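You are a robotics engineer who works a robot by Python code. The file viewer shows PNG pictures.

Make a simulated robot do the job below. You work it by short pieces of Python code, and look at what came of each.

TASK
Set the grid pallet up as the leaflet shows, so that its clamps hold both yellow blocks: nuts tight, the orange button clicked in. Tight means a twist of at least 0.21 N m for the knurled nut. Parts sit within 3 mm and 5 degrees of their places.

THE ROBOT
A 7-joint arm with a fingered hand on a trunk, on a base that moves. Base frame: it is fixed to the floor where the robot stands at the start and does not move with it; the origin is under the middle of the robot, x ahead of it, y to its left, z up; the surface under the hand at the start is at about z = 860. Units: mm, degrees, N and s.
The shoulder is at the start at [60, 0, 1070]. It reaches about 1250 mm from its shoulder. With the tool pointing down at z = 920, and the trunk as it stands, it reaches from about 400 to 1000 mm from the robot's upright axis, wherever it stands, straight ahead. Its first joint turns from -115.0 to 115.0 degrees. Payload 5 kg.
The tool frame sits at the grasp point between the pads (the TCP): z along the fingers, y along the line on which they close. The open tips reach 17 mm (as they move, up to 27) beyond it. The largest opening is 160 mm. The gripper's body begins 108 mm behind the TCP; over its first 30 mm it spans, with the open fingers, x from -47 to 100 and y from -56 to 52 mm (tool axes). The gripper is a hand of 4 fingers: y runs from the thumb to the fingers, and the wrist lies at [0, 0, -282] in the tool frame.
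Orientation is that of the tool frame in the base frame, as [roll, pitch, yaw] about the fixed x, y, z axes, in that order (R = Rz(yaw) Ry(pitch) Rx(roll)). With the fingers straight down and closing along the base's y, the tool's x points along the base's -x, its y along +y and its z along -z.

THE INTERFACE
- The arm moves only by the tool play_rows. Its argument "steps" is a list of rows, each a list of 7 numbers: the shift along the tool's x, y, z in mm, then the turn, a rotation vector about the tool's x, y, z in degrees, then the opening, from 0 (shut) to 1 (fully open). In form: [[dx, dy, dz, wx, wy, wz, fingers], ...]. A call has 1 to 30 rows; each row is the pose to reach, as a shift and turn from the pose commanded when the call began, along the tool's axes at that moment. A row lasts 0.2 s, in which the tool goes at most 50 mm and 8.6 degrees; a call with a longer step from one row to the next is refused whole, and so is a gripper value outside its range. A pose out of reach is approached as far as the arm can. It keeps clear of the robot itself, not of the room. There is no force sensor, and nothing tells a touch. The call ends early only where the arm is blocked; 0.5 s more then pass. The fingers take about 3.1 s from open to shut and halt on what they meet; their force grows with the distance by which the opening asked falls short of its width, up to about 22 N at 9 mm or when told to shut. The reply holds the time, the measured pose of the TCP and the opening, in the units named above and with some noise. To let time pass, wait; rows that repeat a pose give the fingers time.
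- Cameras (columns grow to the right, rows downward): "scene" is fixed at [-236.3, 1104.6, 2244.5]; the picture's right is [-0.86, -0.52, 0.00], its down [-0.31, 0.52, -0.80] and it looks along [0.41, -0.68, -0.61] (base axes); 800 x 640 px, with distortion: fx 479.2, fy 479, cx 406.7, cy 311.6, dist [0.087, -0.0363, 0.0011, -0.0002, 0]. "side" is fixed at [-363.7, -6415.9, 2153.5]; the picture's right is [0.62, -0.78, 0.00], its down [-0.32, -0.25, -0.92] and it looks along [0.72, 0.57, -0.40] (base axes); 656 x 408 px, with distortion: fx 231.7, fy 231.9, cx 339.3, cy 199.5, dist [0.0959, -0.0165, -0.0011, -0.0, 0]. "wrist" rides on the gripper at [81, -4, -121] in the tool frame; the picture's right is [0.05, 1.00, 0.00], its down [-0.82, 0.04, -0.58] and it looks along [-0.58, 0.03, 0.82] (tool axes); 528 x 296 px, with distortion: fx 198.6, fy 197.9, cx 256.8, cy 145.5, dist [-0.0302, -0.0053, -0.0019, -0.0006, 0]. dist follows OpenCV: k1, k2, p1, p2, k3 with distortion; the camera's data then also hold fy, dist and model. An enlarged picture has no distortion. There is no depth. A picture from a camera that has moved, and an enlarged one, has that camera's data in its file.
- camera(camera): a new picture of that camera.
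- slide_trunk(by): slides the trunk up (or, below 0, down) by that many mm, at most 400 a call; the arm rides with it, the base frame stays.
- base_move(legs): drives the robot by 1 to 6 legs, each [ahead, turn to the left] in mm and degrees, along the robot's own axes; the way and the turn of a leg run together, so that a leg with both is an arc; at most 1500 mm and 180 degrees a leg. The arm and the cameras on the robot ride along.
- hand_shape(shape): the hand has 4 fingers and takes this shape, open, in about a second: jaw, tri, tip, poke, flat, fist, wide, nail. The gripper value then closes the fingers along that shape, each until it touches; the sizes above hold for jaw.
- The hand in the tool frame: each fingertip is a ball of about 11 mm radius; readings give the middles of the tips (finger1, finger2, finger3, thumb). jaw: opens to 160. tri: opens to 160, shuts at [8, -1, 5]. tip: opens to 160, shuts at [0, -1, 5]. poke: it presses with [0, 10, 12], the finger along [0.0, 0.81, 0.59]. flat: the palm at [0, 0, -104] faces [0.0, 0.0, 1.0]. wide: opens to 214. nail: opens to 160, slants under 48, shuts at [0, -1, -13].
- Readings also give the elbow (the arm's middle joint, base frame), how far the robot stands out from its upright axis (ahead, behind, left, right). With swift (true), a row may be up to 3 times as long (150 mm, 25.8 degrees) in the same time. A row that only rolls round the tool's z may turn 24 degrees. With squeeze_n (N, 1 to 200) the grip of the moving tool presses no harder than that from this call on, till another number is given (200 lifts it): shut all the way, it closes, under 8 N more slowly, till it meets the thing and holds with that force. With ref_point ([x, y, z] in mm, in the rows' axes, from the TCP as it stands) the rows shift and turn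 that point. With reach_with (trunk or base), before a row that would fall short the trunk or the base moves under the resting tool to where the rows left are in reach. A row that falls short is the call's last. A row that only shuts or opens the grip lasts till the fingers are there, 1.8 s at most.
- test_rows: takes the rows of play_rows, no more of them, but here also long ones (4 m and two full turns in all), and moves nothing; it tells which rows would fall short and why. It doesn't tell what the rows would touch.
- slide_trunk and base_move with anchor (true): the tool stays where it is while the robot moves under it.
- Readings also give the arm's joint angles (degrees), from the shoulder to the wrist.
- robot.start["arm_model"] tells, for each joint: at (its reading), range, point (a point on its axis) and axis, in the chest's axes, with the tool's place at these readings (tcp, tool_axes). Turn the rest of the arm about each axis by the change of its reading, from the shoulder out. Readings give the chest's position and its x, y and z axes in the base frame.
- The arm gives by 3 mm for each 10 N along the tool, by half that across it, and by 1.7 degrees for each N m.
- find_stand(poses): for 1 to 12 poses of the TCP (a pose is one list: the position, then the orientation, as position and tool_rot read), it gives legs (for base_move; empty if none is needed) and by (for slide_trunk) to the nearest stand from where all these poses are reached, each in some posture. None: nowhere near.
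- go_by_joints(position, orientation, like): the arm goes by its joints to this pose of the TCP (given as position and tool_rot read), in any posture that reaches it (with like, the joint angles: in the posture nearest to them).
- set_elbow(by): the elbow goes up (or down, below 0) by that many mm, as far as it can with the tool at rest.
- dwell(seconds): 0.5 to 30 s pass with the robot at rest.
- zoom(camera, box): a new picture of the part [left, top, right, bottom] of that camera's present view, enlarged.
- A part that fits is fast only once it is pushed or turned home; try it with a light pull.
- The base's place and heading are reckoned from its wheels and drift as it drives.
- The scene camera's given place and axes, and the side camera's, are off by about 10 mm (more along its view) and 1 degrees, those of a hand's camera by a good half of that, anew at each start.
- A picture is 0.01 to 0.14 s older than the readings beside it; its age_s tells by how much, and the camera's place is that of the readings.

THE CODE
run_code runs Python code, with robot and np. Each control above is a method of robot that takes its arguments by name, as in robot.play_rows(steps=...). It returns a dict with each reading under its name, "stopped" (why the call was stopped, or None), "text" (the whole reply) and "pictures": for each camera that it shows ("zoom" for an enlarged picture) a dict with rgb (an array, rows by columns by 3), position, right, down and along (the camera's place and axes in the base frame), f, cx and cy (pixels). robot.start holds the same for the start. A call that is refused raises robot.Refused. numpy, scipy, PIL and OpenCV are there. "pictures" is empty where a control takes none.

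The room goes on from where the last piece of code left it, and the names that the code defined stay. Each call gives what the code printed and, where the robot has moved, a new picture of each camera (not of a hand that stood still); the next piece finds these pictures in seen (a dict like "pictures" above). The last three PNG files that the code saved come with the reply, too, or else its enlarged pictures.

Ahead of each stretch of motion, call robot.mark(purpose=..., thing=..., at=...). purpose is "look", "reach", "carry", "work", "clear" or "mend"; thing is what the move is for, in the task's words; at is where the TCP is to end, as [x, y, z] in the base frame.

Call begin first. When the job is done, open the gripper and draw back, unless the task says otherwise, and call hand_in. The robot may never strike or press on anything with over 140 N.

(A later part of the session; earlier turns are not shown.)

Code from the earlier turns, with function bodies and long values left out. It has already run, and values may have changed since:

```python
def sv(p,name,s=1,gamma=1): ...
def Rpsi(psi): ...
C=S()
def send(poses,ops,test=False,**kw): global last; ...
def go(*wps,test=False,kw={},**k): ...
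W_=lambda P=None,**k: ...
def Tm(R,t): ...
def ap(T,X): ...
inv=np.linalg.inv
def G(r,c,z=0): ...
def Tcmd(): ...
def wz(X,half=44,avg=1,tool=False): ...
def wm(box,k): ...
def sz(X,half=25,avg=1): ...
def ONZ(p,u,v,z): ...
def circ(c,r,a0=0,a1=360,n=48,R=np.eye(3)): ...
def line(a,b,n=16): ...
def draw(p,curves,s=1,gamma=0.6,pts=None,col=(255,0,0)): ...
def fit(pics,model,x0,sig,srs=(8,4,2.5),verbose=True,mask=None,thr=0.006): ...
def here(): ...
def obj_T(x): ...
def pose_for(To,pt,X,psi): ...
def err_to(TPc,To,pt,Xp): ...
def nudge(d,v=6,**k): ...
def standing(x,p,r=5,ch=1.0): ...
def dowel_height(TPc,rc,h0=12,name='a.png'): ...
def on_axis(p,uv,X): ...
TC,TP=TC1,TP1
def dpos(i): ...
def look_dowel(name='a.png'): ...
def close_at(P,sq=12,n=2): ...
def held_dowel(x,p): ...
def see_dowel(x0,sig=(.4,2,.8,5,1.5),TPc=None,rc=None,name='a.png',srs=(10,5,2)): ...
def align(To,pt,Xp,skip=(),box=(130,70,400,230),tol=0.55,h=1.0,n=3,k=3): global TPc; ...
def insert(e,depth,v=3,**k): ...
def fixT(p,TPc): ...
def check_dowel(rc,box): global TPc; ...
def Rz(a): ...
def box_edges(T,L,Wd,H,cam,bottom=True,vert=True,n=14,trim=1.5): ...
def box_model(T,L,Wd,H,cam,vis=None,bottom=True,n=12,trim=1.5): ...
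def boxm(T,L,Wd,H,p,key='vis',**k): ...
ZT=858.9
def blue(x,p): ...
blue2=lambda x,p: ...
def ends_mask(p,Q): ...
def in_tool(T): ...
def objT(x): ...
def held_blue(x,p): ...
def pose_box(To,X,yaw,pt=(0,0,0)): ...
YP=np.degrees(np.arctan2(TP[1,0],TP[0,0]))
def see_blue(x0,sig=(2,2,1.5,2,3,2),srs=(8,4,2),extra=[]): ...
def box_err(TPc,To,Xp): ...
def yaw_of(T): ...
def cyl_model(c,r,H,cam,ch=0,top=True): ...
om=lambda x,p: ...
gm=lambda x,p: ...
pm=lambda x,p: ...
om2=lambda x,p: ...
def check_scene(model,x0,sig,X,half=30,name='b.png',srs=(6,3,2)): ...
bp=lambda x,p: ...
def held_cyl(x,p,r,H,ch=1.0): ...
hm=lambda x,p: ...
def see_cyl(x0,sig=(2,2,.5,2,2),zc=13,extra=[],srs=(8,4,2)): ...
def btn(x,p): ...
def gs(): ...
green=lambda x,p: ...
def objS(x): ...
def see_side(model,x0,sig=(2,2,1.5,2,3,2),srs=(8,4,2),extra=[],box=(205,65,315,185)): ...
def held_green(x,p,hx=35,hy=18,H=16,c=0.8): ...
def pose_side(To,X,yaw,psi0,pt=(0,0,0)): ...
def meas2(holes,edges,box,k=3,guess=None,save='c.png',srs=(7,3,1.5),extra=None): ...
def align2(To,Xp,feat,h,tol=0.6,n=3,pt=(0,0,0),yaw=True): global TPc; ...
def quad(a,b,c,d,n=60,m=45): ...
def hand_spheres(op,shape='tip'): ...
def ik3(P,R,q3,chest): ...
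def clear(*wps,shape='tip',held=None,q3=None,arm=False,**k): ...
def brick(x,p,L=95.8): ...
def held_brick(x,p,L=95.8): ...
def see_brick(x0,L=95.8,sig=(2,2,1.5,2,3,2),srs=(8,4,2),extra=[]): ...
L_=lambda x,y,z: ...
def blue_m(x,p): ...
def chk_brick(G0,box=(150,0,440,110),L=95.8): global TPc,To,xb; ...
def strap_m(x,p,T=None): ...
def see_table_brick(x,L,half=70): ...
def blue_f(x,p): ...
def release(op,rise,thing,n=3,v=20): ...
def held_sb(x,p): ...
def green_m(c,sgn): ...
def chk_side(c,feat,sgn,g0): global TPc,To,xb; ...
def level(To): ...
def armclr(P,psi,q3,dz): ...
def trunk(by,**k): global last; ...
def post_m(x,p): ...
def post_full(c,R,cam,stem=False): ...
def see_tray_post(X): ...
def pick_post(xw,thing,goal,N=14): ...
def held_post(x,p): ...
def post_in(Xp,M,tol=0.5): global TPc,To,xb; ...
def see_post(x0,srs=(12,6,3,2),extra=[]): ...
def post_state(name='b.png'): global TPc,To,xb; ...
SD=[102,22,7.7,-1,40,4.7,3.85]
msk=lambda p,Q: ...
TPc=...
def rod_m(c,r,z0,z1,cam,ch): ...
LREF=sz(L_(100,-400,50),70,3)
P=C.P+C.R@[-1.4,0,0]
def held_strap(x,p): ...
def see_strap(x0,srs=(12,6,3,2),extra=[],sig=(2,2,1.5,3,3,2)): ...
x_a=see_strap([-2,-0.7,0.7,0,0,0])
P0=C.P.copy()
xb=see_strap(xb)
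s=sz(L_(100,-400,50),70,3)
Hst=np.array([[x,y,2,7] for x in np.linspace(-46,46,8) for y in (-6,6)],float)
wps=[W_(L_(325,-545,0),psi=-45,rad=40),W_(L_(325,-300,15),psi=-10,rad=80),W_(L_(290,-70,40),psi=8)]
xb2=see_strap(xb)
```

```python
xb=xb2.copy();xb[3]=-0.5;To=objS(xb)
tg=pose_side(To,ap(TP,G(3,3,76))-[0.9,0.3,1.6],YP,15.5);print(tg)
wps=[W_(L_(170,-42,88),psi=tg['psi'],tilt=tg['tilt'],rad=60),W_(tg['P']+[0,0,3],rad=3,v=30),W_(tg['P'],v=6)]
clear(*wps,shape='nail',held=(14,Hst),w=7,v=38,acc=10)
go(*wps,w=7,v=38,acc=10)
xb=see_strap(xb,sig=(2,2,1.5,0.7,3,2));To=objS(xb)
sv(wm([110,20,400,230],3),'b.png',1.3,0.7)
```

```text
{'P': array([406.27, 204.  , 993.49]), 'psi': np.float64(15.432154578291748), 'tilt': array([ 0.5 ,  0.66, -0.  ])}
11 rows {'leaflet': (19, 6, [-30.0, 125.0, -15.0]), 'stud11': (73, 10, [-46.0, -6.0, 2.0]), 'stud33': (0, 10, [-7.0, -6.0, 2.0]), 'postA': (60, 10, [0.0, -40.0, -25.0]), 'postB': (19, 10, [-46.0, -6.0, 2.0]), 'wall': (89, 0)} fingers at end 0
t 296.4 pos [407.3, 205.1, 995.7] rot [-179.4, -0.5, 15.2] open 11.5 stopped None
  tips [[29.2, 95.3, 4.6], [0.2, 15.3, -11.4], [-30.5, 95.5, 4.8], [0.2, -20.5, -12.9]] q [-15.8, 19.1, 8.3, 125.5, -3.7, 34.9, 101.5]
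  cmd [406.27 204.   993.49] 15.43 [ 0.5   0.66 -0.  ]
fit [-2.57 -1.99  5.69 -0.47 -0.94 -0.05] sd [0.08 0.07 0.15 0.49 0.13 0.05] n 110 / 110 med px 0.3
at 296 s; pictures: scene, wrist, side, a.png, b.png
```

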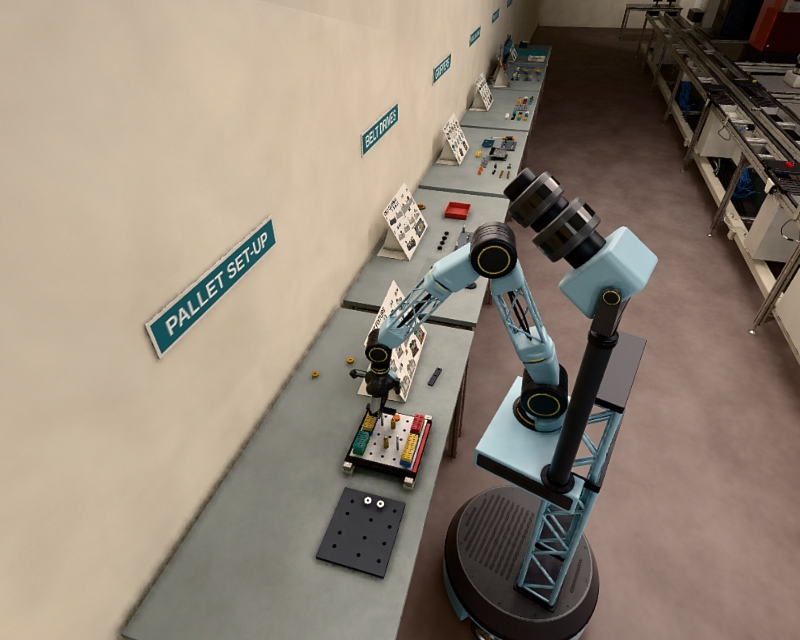

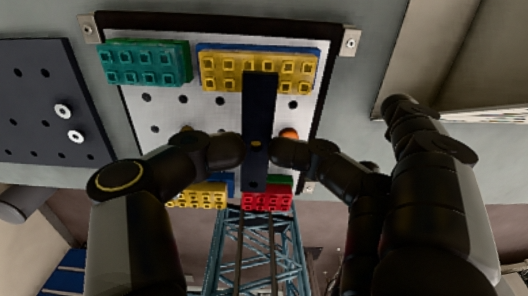

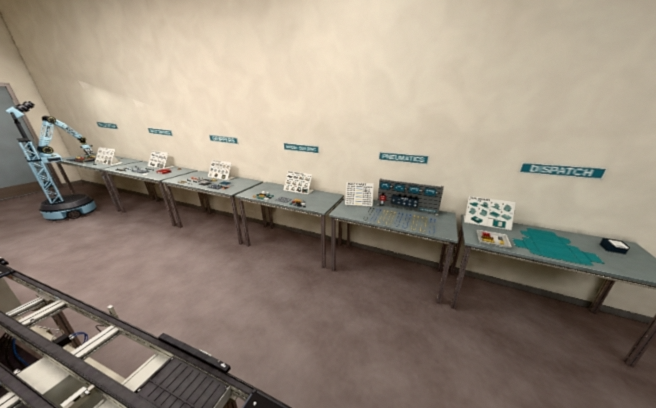

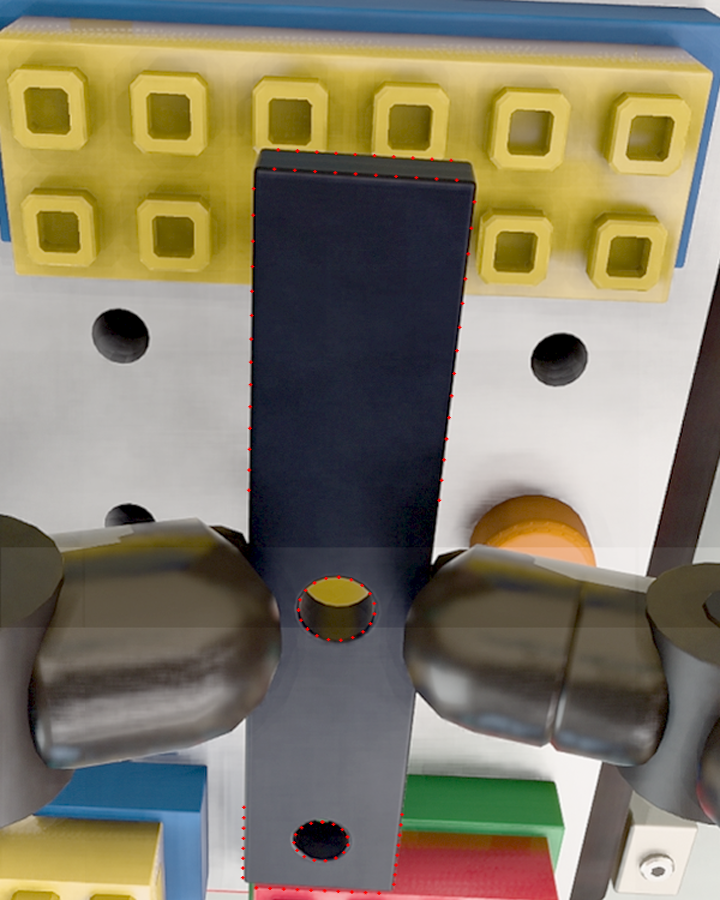

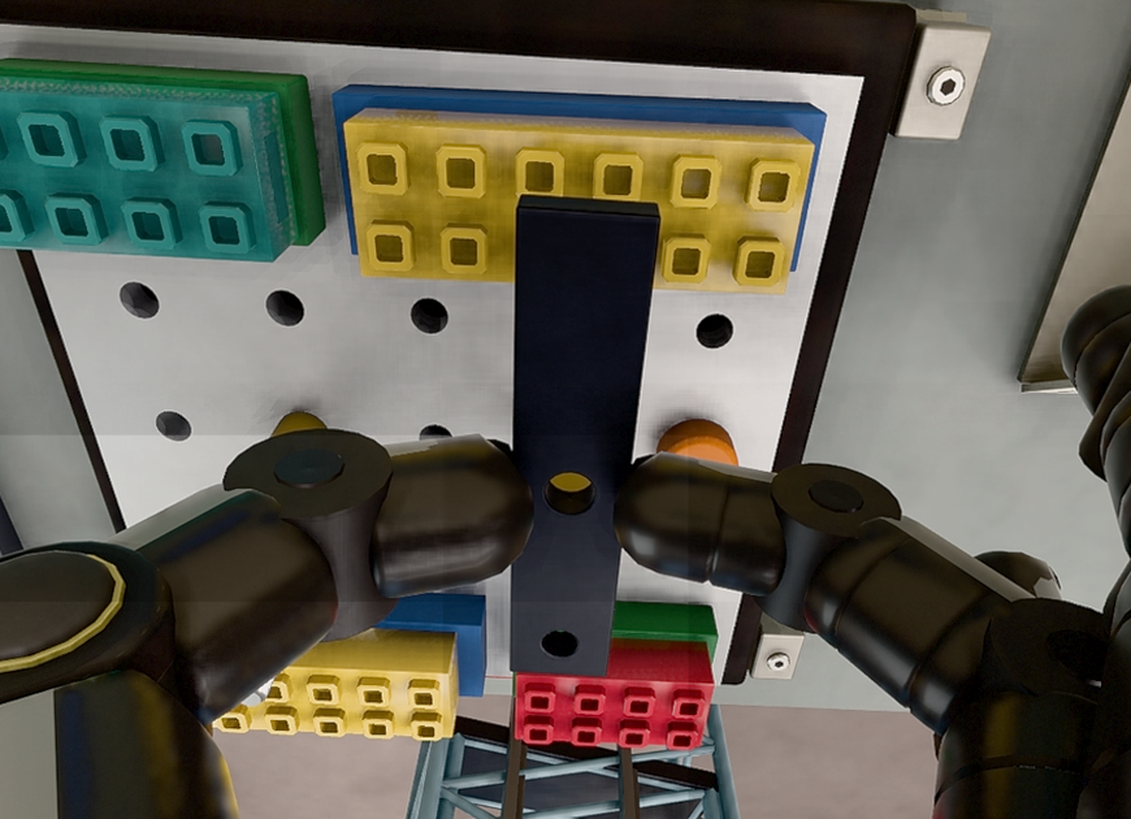

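```python
MS=dict(holes=[(3,0),(3,1),(3,2),(3,4),(2,0)],edges=[([100,-105,0],[20,-105,0]),([-70,-105,0],[-100,-105,0])],box=(125,25,345,200),k=4)
def strap_err(Xp,show=True):
    A=inv(TPc)@Tcmd()@To;e=A[:3,3]-Xp;yw=(np.degrees(np.arctan2(A[1,0],A[0,0]))+90)%180-90
    if show: print('strap err',e,'yaw',round(yw,2),'up',A[:2,2]*57.3,'end hole',ap(A,[-40,0,0]))
    return e,yw
TPc=meas2(**MS,guess=TP@Tm(np.eye(3),[-1,0,-1.5]))
XS=np.array([39.9,-40.1,69.3])
e,yw=strap_err(XS)
go(W_(C.P+TP[:3,:3]@[-e[0],-e[1],2.2-e[2]],psi=C.psi+0.15-yw,v=3))
TPc=meas2(**MS,guess=TPc,save=None);e,yw=strap_err(XS)
def hole_zoom(X,name='b.png'):
    p=wz(ap(TPc,X),20,3);sv(draw(p,[circ(ap(TPc,X),3.0,n=30)],2,0.5),name)
hole_zoom(XS)
```

```text
fit [-0.9  -0.17 -0.99 -0.23  0.02  0.19] sd [0.05 0.04 0.09 0.07 0.12 0.04] n 184 / 184 med px 0.01
strap err [ 0.86 -0.14  7.63] yaw -0.23 up [ 0.26 -0.26] end hole [  0.76 -40.08  77.11]
t 297.2 pos [406.2, 204.1, 989.7] rot [-179.2, -0.6, 15.8] open 11.5 stopped None
  tips [[29.2, 95.3, 4.6], [0.2, 15.3, -11.4], [-30.5, 95.5, 4.8], [0.2, -20.5, -12.9]] q [-15.8, 19.7, 8.3, 125.7, -3.9, 34.2, 101.2]
  cmd [405.4  203.91 988.07] 15.81 [ 0.5   0.66 -0.  ]
fit [ 0.74  0.07  1.13 -0.04 -0.06 -0.12] sd [0.05 0.04 0.09 0.07 0.11 0.04] n 184 / 184 med px 0.02
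strap err [-0.6  -0.03  1.  ] yaw 0.27 up [ 0.33 -0.3 ] end hole [ -0.69 -40.32  70.53]
at 297 s; pictures: scene, wrist, side, c.png, b.png
```

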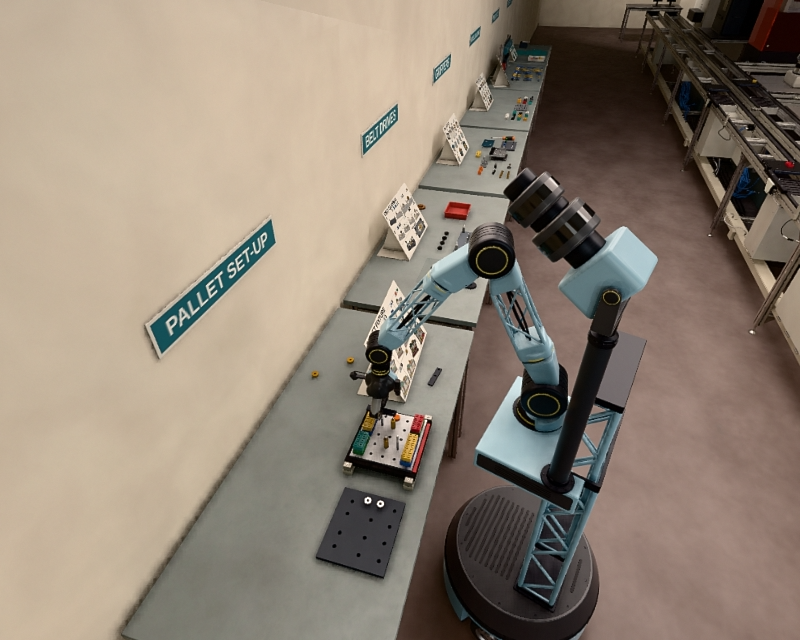

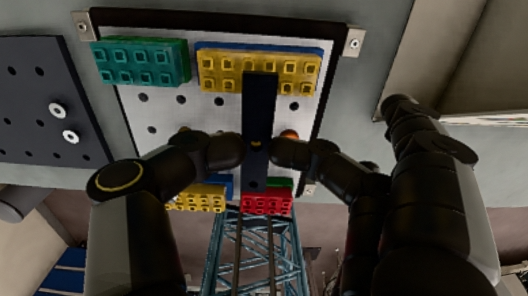

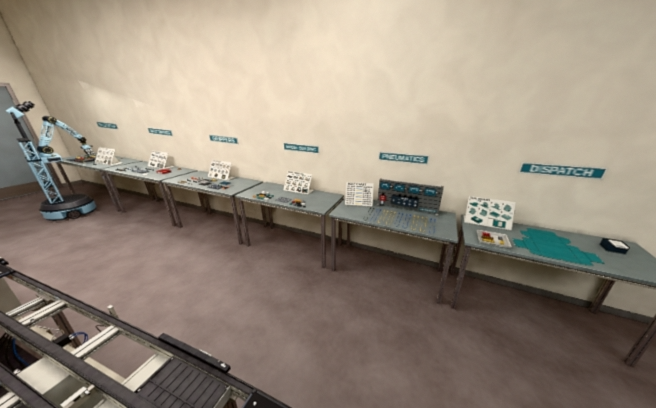

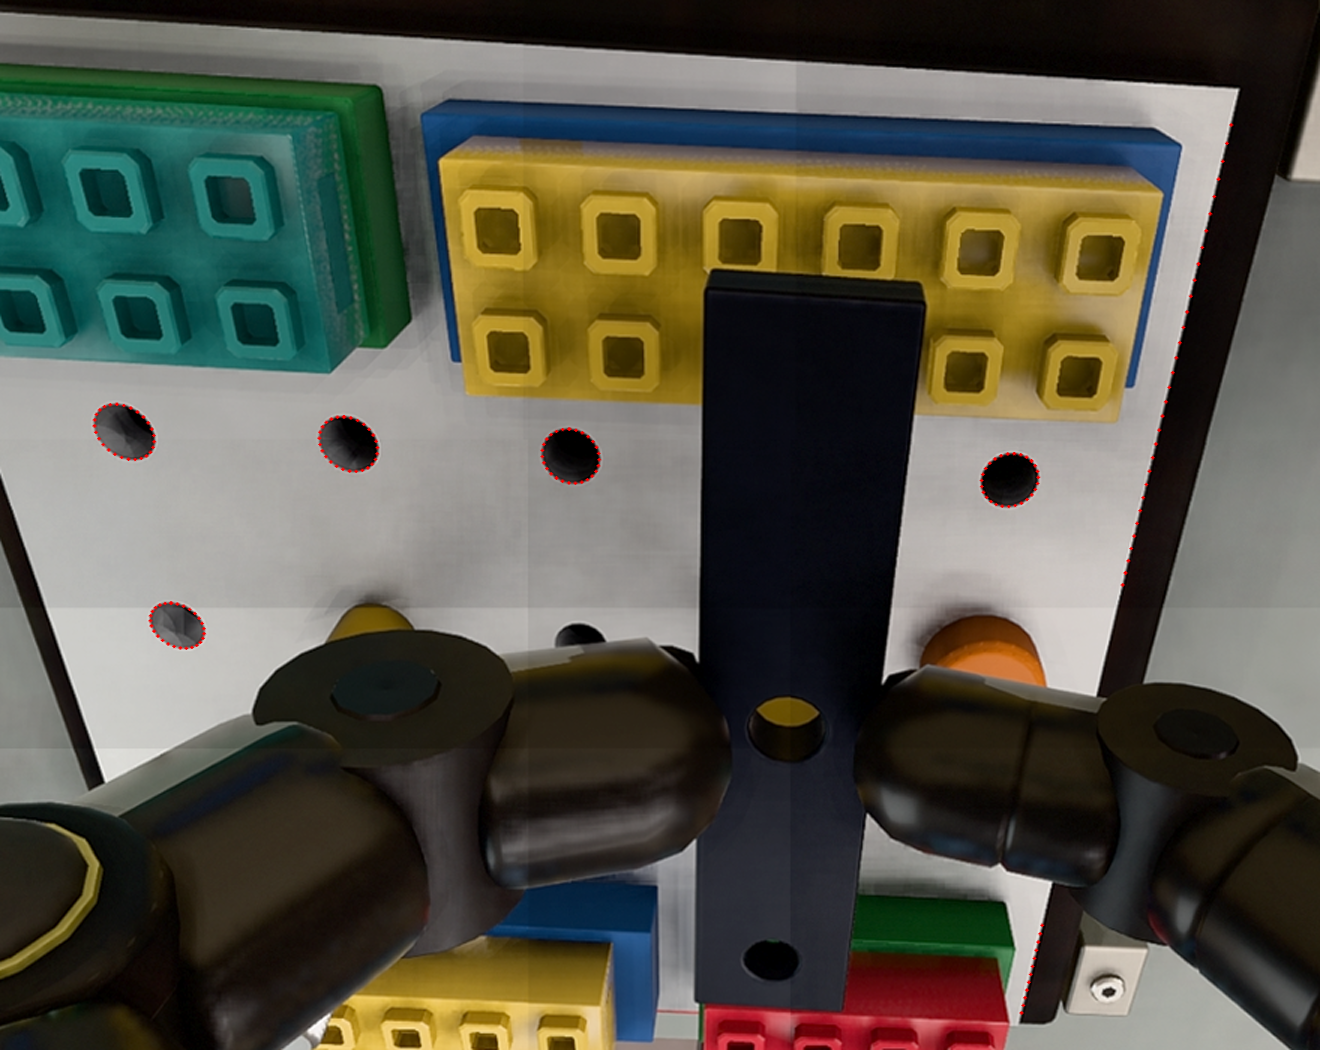

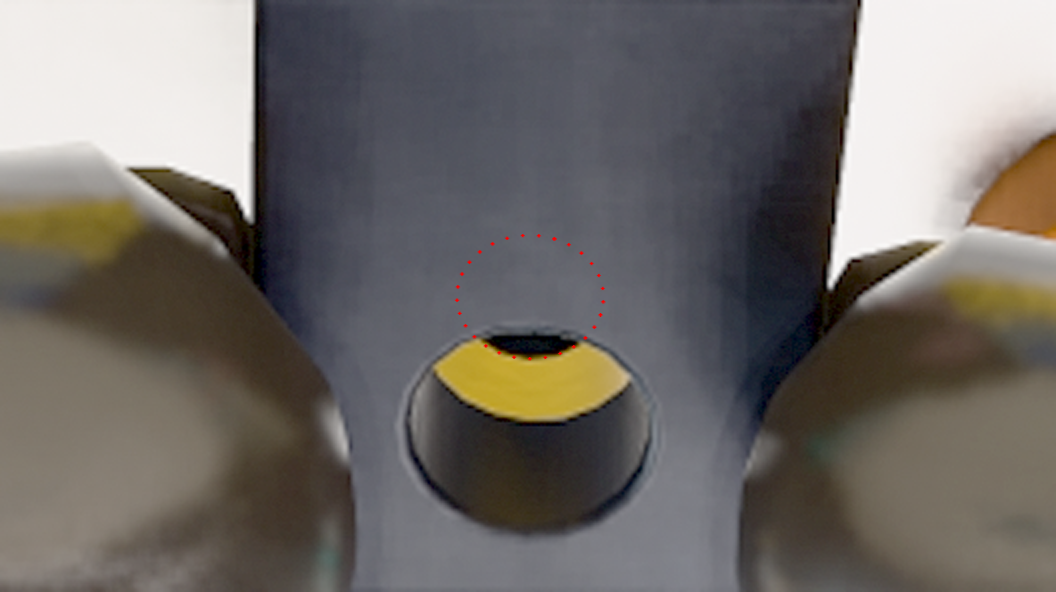

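```python
go(W_(C.P+TP[:3,:3]@[0.5,0,-0.3],v=1,rad=0.2),W_(C.P+TP[:3,:3]@[0.5,0,-5],v=2))
TPc=meas2(**MS,guess=TPc,save=None);xb2=see_strap(xb,sig=(2,2,1.5,0.7,3,2));To=objS(xb2);e,yw=strap_err(XS)
if abs(xb2[2]-xb[2])<0.8 and abs(xb2[4]-xb[4])<2:
    xb=xb2
    go(W_(C.P+TP[:3,:3]@[-0.5*e[0],-0.5*e[1],52.8-69.3-e[2]],v=5))
    TPc=meas2(**MS,guess=TPc,save=None);xb=see_strap(xb,sig=(2,2,1.5,0.7,3,2));To=objS(xb);e,yw=strap_err(XS)
hole_zoom(np.array([0.27,-40.2,50.2]))
```

```text
t 298.1 pos [408.1, 205.4, 984.9] rot [-179.2, -0.5, 15.8] open 11.5 stopped None
  tips [[29.2, 95.3, 4.6], [0.2, 15.3, -11.4], [-30.5, 95.5, 4.8], [0.2, -20.5, -12.9]] q [-16.0, 20.3, 8.2, 125.7, -4.1, 33.6, 101.3]
  cmd [405.89 204.04 983.07] 15.81 [ 0.5   0.66 -0.  ]
fit [-0.11 -0.39 -0.17  0.03 -0.01  0.  ] sd [0.05 0.04 0.09 0.07 0.11 0.04] n 183 / 184 med px 0.02
fit [-2.47 -1.95  5.83 -0.63 -0.61 -0.08] sd [0.09 0.07 0.16 0.54 0.15 0.05] n 110 / 110 med px 0.41
strap err [ 0.12  0.37 -3.96] yaw 0.29 up [-0.   -0.11] end hole [  0.02 -39.93  65.34]
t 299.2 pos [407.5, 203.9, 972.4] rot [-179.2, -0.6, 15.8] open 11.5 stopped None
  tips [[29.2, 95.3, 4.6], [0.2, 15.3, -11.4], [-30.5, 95.5, 4.8], [0.2, -20.5, -12.9]] q [-16.2, 21.5, 7.9, 126.0, -4.3, 32.1, 101.4]
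  cmd [405.88 203.85 970.52] 15.81 [ 0.5   0.66 -0.  ]
fit [-0.39  0.38 -0.68  0.    0.   -0.  ] sd [0.05 0.04 0.09 0.07 0.11 0.04] n 178 / 184 med px 0.02
fit [-2.6  -1.99  5.79 -0.82 -1.26  0.05] sd [0.09 0.08 0.15 0.59 0.17 0.06] n 110 / 110 med px 0.33
strap err [  0.31  -0.1  -15.78] yaw 0.17 up [0.65 0.09] end hole [  0.22 -40.32  53.98]
at 299 s; pictures: scene, wrist, side, a.png, b.png
```

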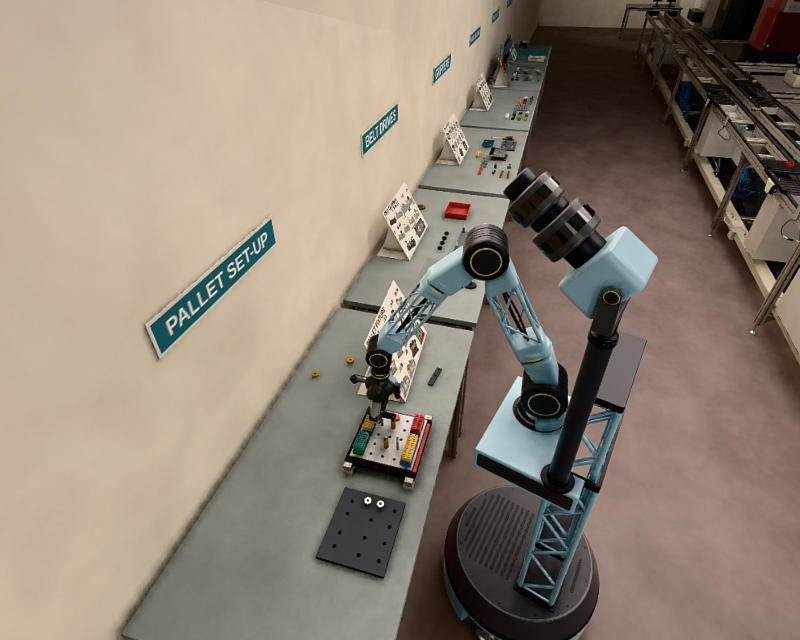

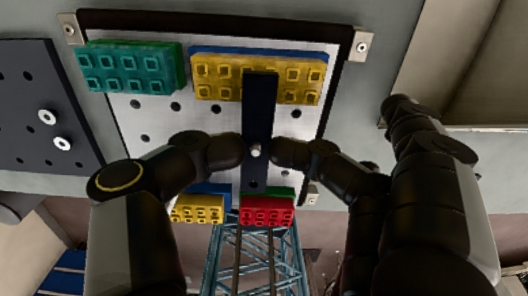

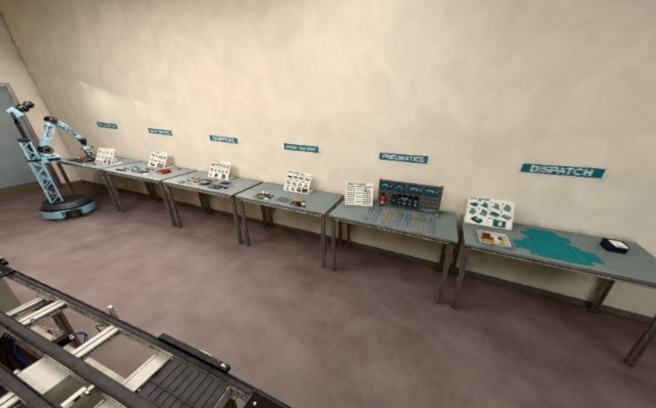

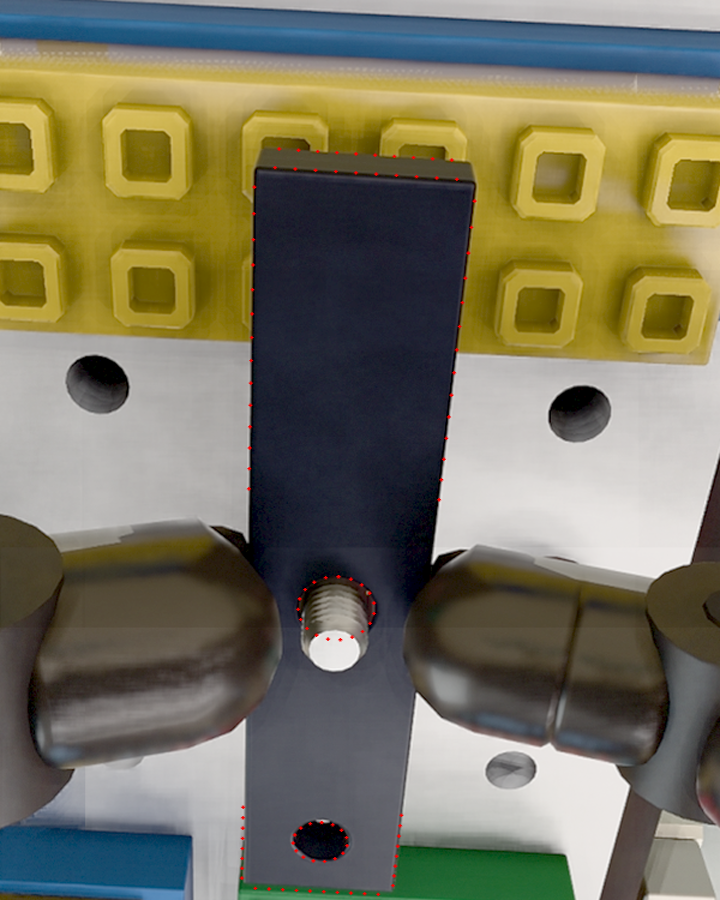

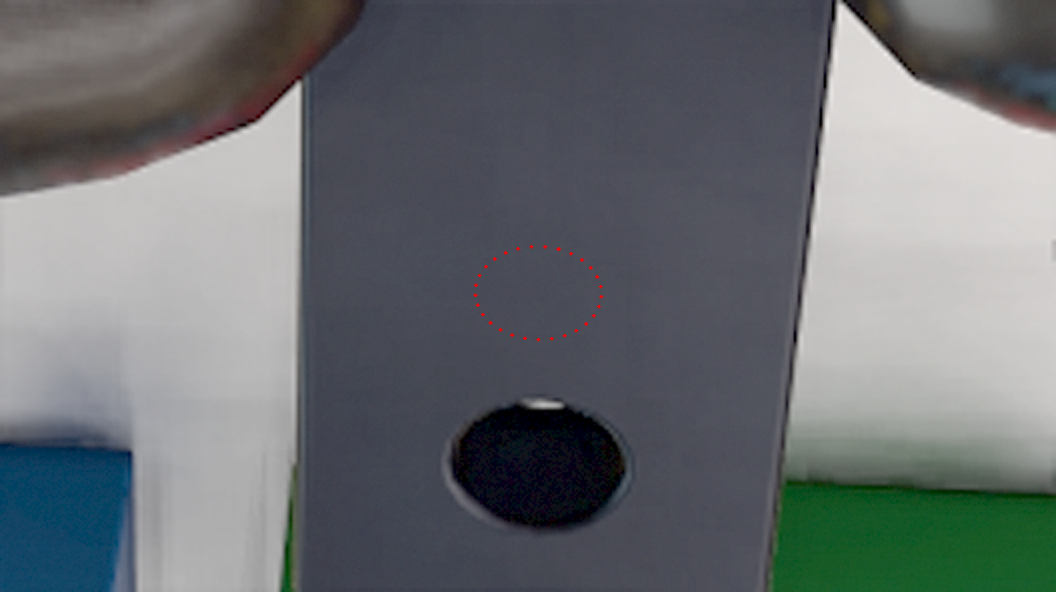

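```python
go(W_(C.P+[0,0,-7],v=2.5))
TPc=meas2(**MS,guess=TPc,save=None);xb2=see_strap(xb,sig=(2,2,1.5,0.7,3,2));To=objS(xb2);e,yw=strap_err(XS)
if abs(xb2[2]-xb[2])<0.8 and abs(xb2[4]-xb[4])<2:
    xb=xb2
    go(W_(C.P+[0,0,39.4-69.3-e[2]],v=3))
    TPc=meas2(**MS,guess=TPc,save=None);xb=see_strap(xb,sig=(2,2,1.5,0.7,3,2));To=objS(xb);e,yw=strap_err(XS)
hole_zoom(np.array([0.27,-40.2,50.2]))
```

```text
t 300.2 pos [406.9, 204.4, 965.4] rot [-179.2, -0.6, 15.8] open 11.5 stopped None
  tips [[29.2, 95.3, 4.6], [0.2, 15.3, -11.4], [-30.5, 95.5, 4.8], [0.2, -20.5, -12.9]] q [-16.4, 22.2, 7.7, 126.3, -4.5, 31.2, 101.6]
  cmd [405.88 203.85 963.52] 15.81 [ 0.5   0.66 -0.  ]
fit [ 1.   -0.03  1.48  0.    0.01 -0.01] sd [0.05 0.04 0.09 0.07 0.11 0.04] n 167 / 184 med px 0.02
fit [-2.45 -1.9   5.96 -1.03 -0.67 -0.07] sd [0.09 0.07 0.16 0.52 0.14 0.04] n 110 / 110 med px 0.24
strap err [ -0.54  -0.12 -24.42] yaw 0.3 up [0.05 0.29] end hole [ -0.64 -40.43  44.91]
t 301.0 pos [407.1, 204.0, 960.1] rot [-179.2, -0.6, 15.8] open 11.5 stopped None
  tips [[29.2, 95.3, 4.6], [0.2, 15.3, -11.4], [-30.5, 95.5, 4.8], [0.2, -20.5, -12.9]] q [-16.5, 22.7, 7.5, 126.4, -4.6, 30.5, 101.6]
  cmd [405.88 203.85 958.04] 15.81 [ 0.5   0.66 -0.  ]
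fit [-0.3   0.57 -1.19 -0.01  0.03  0.01] sd [0.05 0.04 0.1  0.07 0.12 0.04] n 160 / 184 med px 0.02
fit [-2.53 -1.85  6.11 -1.33 -0.71 -0.08] sd [0.09 0.07 0.17 0.51 0.15 0.04] n 110 / 110 med px 0.28
strap err [ -0.36  -0.73 -28.85] yaw 0.3 up [0.05 0.58] end hole [ -0.46 -41.04  40.49]
at 301 s; pictures: scene, wrist, side, a.png, b.png
```

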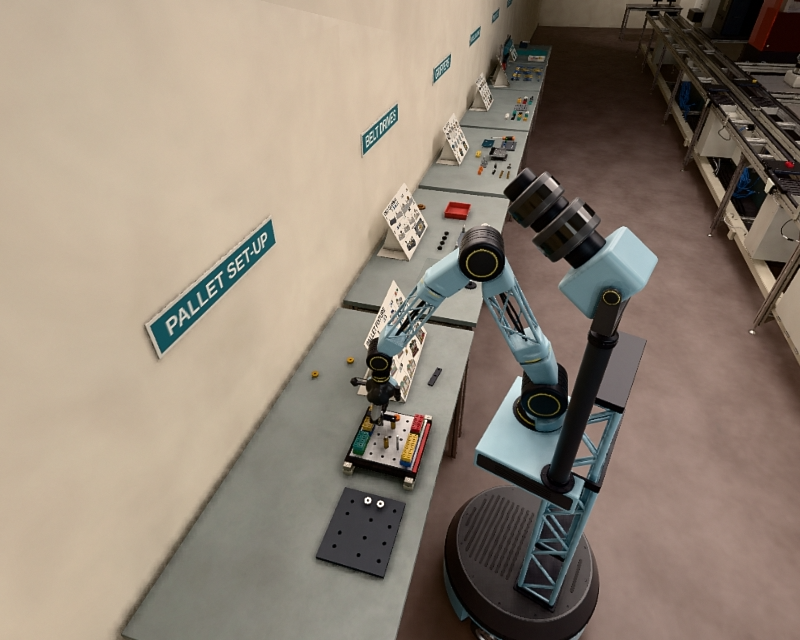

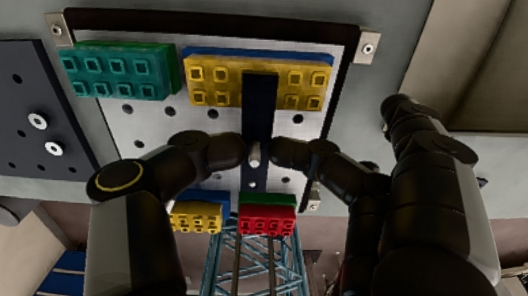

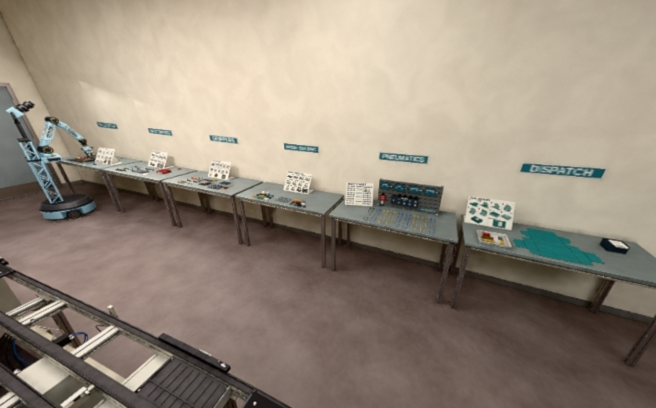

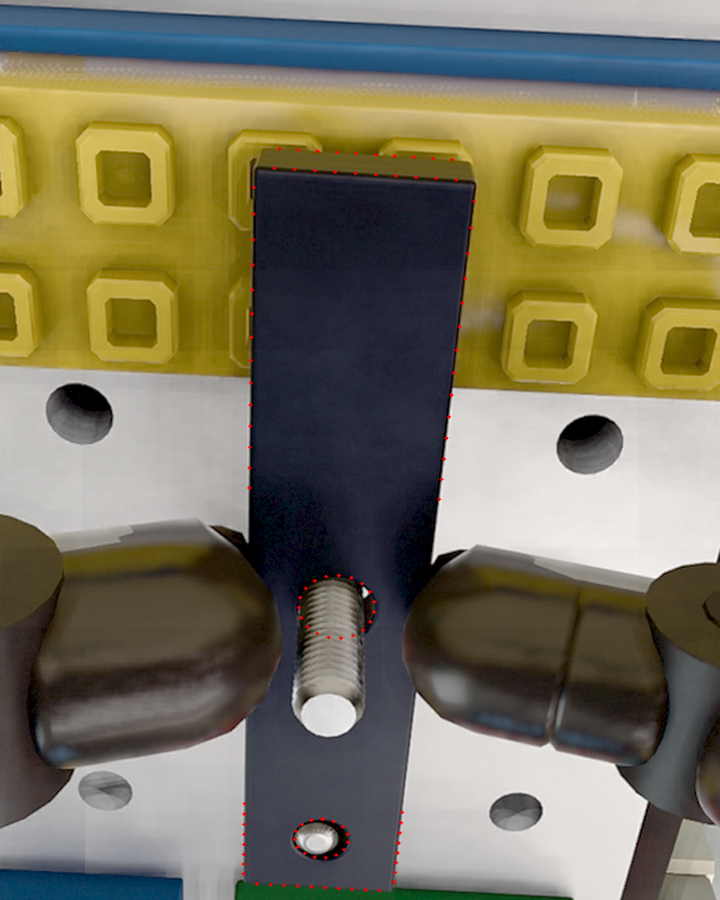

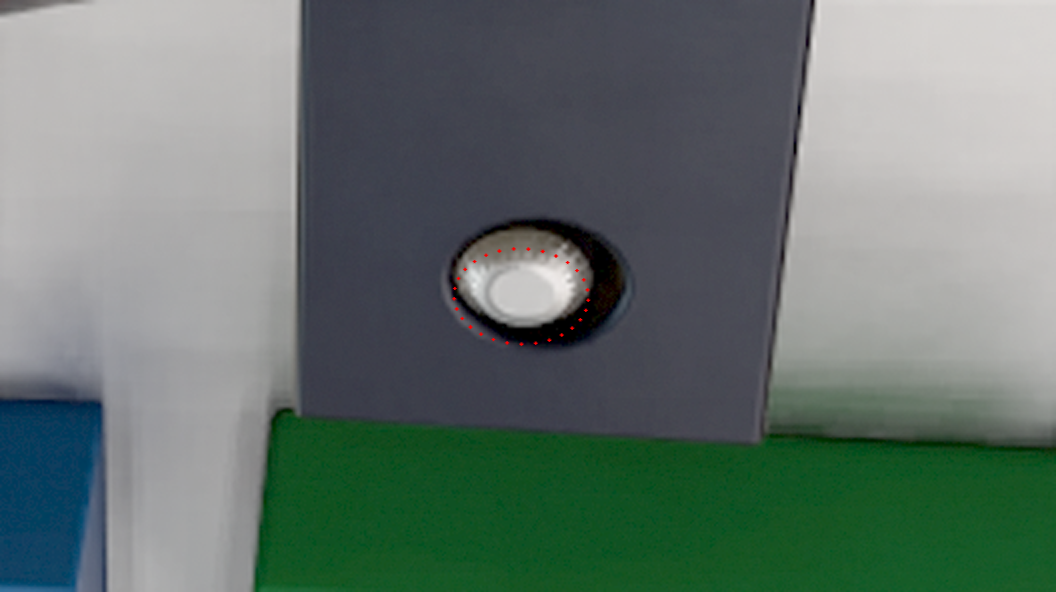

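```python
nudge([0.2,0.4,-0.9],v=2)
release(0.2,42,'first black strap')
sv(sz(ap(TP,G(2,2,20)),45,2),'b.png',1.3,0.8)
TPc=meas2(**MS,guess=TP@Tm(np.eye(3),[-0.5,0,-1.2]),save=None)
m=wm([190,50,330,200],5);sv(m,'a.png',1.2,0.6)
s=sz(np.array([350,-160,860.]),45,3);sv(s,'c.png',1.3,0.8)
```

```text
t 301.4 pos [406.8, 204.0, 958.7] rot [-179.2, -0.6, 15.8] open 11.5 stopped None
  tips [[29.2, 95.3, 4.6], [0.2, 15.3, -11.4], [-30.5, 95.5, 4.8], [0.2, -20.5, -12.9]] q [-16.5, 22.8, 7.5, 126.4, -4.6, 30.4, 101.7]
  cmd [405.96 204.29 957.14] 15.81 [ 0.5   0.66 -0.  ]
t 304.1 pos [408.2, 205.3, 998.8] rot [-179.2, -0.6, 15.8] open 31.8 stopped None
  tips [[29.9, 123.6, -13.8], [-0.3, 26.3, -12.6], [-30.0, 124.1, -15.4], [0.7, -28.9, -13.8]] q [-16.1, 18.7, 7.9, 125.3, -3.4, 35.5, 100.6]
  cmd [405.96 204.29 999.14] 15.81 [ 0.5   0.66 -0.  ]
fit [-0.76  0.21  0.18 -0.23  0.04  0.08] sd [0.05 0.04 0.1  0.08 0.12 0.04] n 184 / 184 med px 0.01
at 304 s; pictures: scene, wrist, side, b.png, a.png, c.png
```

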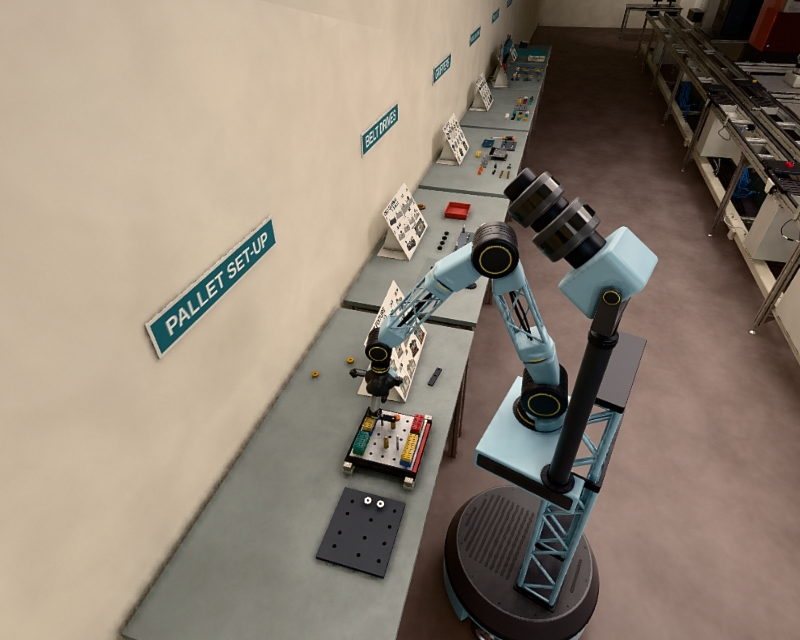

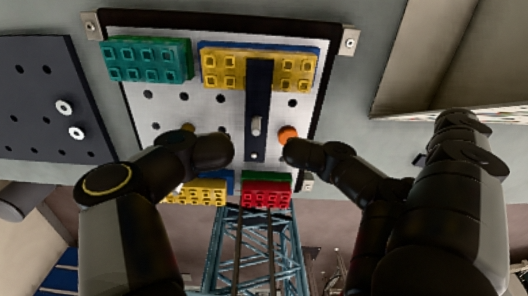

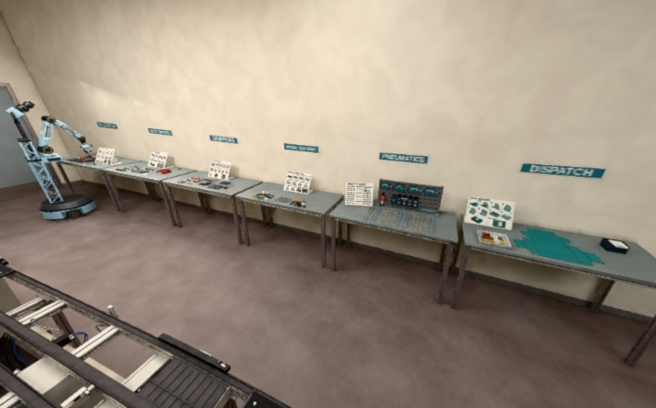

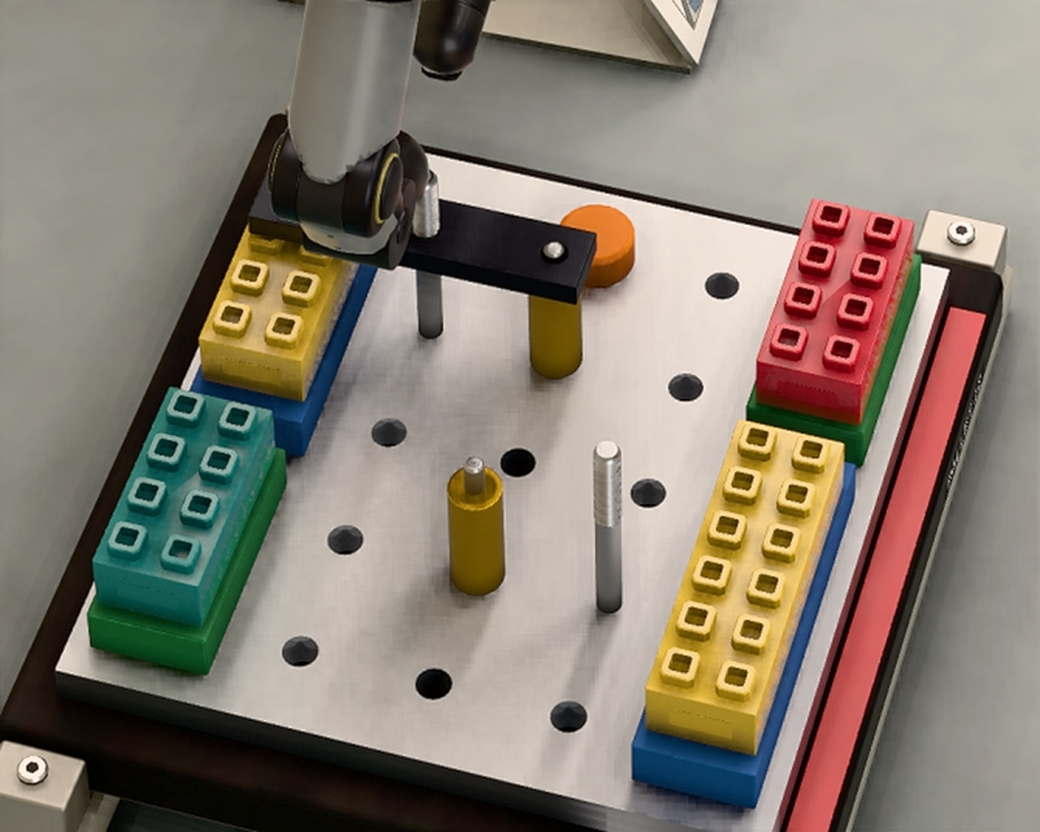

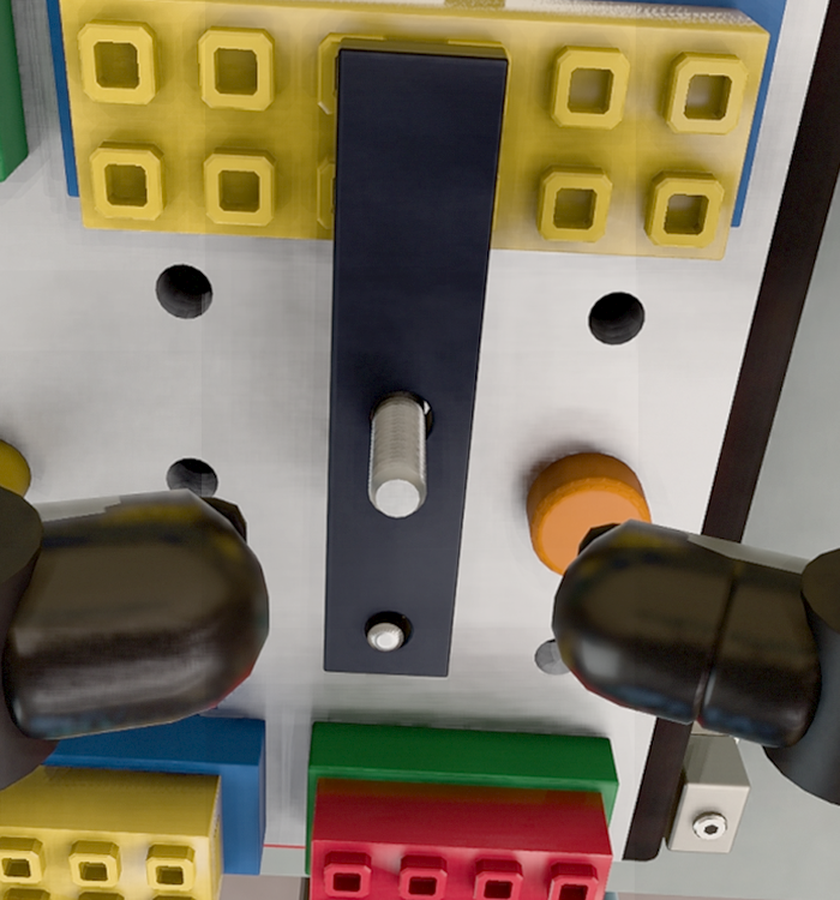

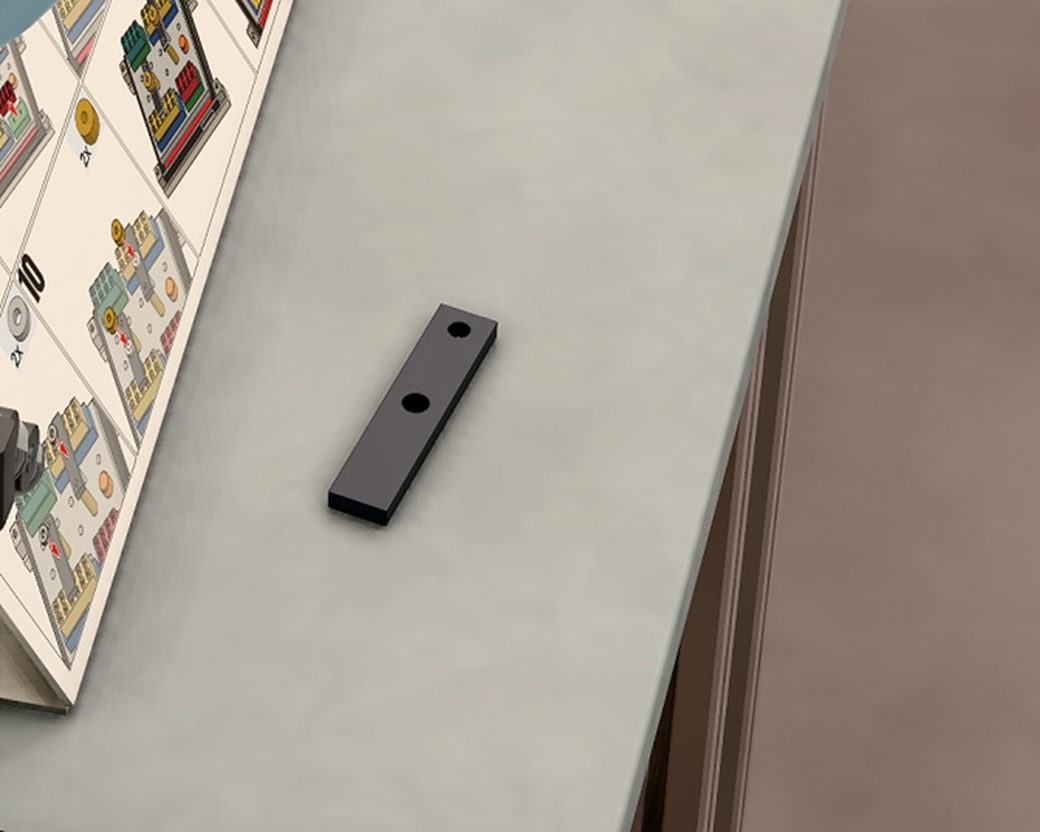

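```python
print([ap(inv(TP),ONZ(s,u/1.3,v/1.3,ZT)).round() for u,v in [(836,0),(618,830),(75,705),(293,0)]])
xs2=fit([s],lambda x,p:strap_m(np.r_[x,SD],p),[382.6,-142.4,ZT,-83.9],[2,2,0.01,2],srs=(6,3,2))
psi6=xs2[3]+180;R6=Rpsi(psi6)
Cm=np.r_[xs2[:2]-[0.7,0.3],0]+R6@[1.6,0,0]
P6=Cm+R6@[0,-64,0]+[0,0,ZT+50]
wps=[W_(L_(-70,-100,100),psi=42,tilt=[0,0,0],op=1.0,rad=70),W_(P6+TP[:3,:3]@[0,30,60],psi=psi6-8,rad=40),W_(P6,psi=psi6,v=28)]
clear(*wps,shape='nail',arm=True,w=8.4)
clear(*wps,W_(P6-[0,0,30]),W_(P6-[0,0,30]+R6@[0,-18,0],op=0.35),shape='nail',arm=True,w=8.4)
go(*wps,W_(P6-[0,0,30]),W_(P6-[0,0,30]+R6@[0,-18,0]),test=True,w=8.4)
```

```text
[array([-178., -630.,  -54.]), array([-179., -207.,  -54.]), array([   4., -210.,  -54.]), array([  21., -573.,  -54.])]
fit [ 382.63 -142.65  858.9   -83.87] sd [0.06 0.09 0.01 0.1 ] n 166 / 166 med px 0.25
14 rows {'leaflet': (22, 1, [30.0, 125.0, -15.0]), 'stud11': (52, 2, [0.0, -46.0, -1.0]), 'stud33': (19, 1, [0.0, -39.0, 4.0]), 'postA': (47, 1, [0.0, -39.0, 4.0]), 'postB': (27, 2, [0.0, -44.0, 4.0]), 'wall': (339, 0), 'arm': (194, 0, [-16.0, 18.0, 8.0, 127.0, -4.0, 35.0, 99.0])} fingers at end 160
15 rows {'leaflet': (22, 1, [30.0, 125.0, -15.0]), 'stud11': (52, 2, [0.0, -46.0, -1.0]), 'stud33': (19, 1, [0.0, -39.0, 4.0]), 'postA': (47, 1, [0.0, -39.0, 4.0]), 'postB': (26, 1, [0.0, -39.0, 4.0]), 'wall': (339, 0), 'arm': (194, 0, [-16.0, 18.0, 8.0, 127.0, -4.0, 35.0, 99.0])} fingers at end 140
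15 every row is in reach
fingertips at the last pose, as now bent (base frame): [[422.0, -107.0, 895.0], [328.0, -147.0, 892.0], [428.0, -166.0, 896.0], [273.0, -153.0, 894.0]]
at 304 s; pictures: scene, wrist, side
```

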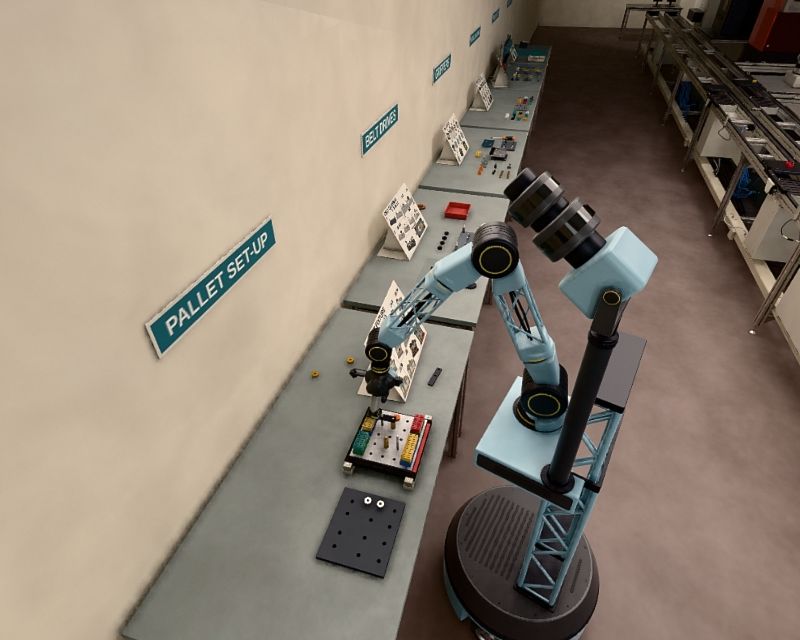

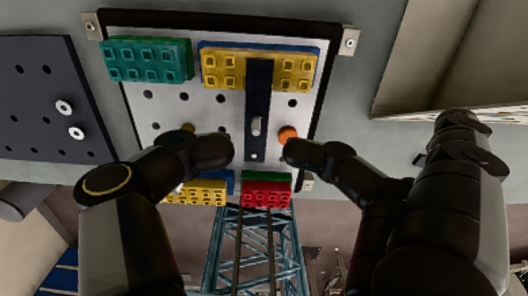

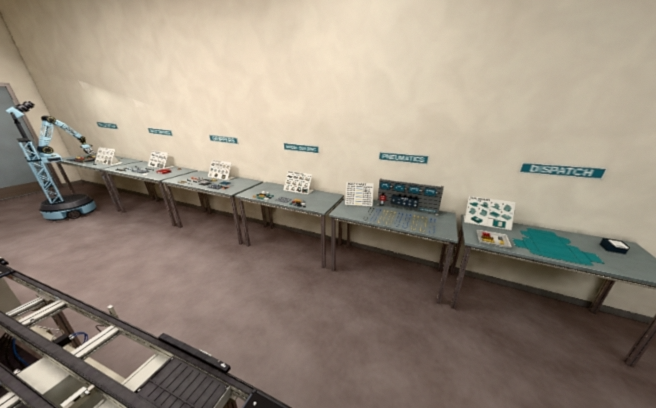

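```python
wps=[W_(L_(-70,-85,108),psi=40,tilt=[0,0,0],op=1.0,rad=70),W_(P6+TP[:3,:3]@[0,30,60],psi=psi6-8,rad=40),W_(P6,psi=psi6,v=28)]
robot.mark(purpose='reach',thing='second black strap',at=P6.tolist())
go(*wps,w=8.4)
m=wm([280,40,420,200],4)
xw=fit([m],lambda x,p:strap_m(np.r_[x,SD],p),[xs2[0]-1,xs2[1]-0.3,ZT-1.5,xs2[3]],[3,3,1.5,2],srs=(14,7,3,2))
sv(draw(m,strap_m(np.r_[xw,SD],m),1.4),'a.png');A=in_tool(Tm(Rz(xw[3]),xw[:3]))
```

```text
t 307.4 pos [320.3, -149.1, 910.3] rot [179.7, 0.0, 96.1] open 159.7 stopped None
  tips [[29.9, 123.6, -13.8], [0.1, 90.1, 5.9], [-30.0, 124.1, -15.4], [0.0, -92.9, 4.1]] q [28.5, 21.9, 7.5, 140.4, -8.8, 17.7, -19.2]
  cmd [ 318.12 -148.2   908.9 ] 96.13 [0. 0. 0.]
fit [ 380.87 -140.91  856.84  -83.77] sd [0.07 0.07 0.16 0.06] n 166 / 166 med px 0.3
in tool [ 0.55 63.17 52.06] long axis [-57.3   0.1   0. ] up [  0.    0.  -57.3]
at 307 s; pictures: scene, wrist, side, a.png
```

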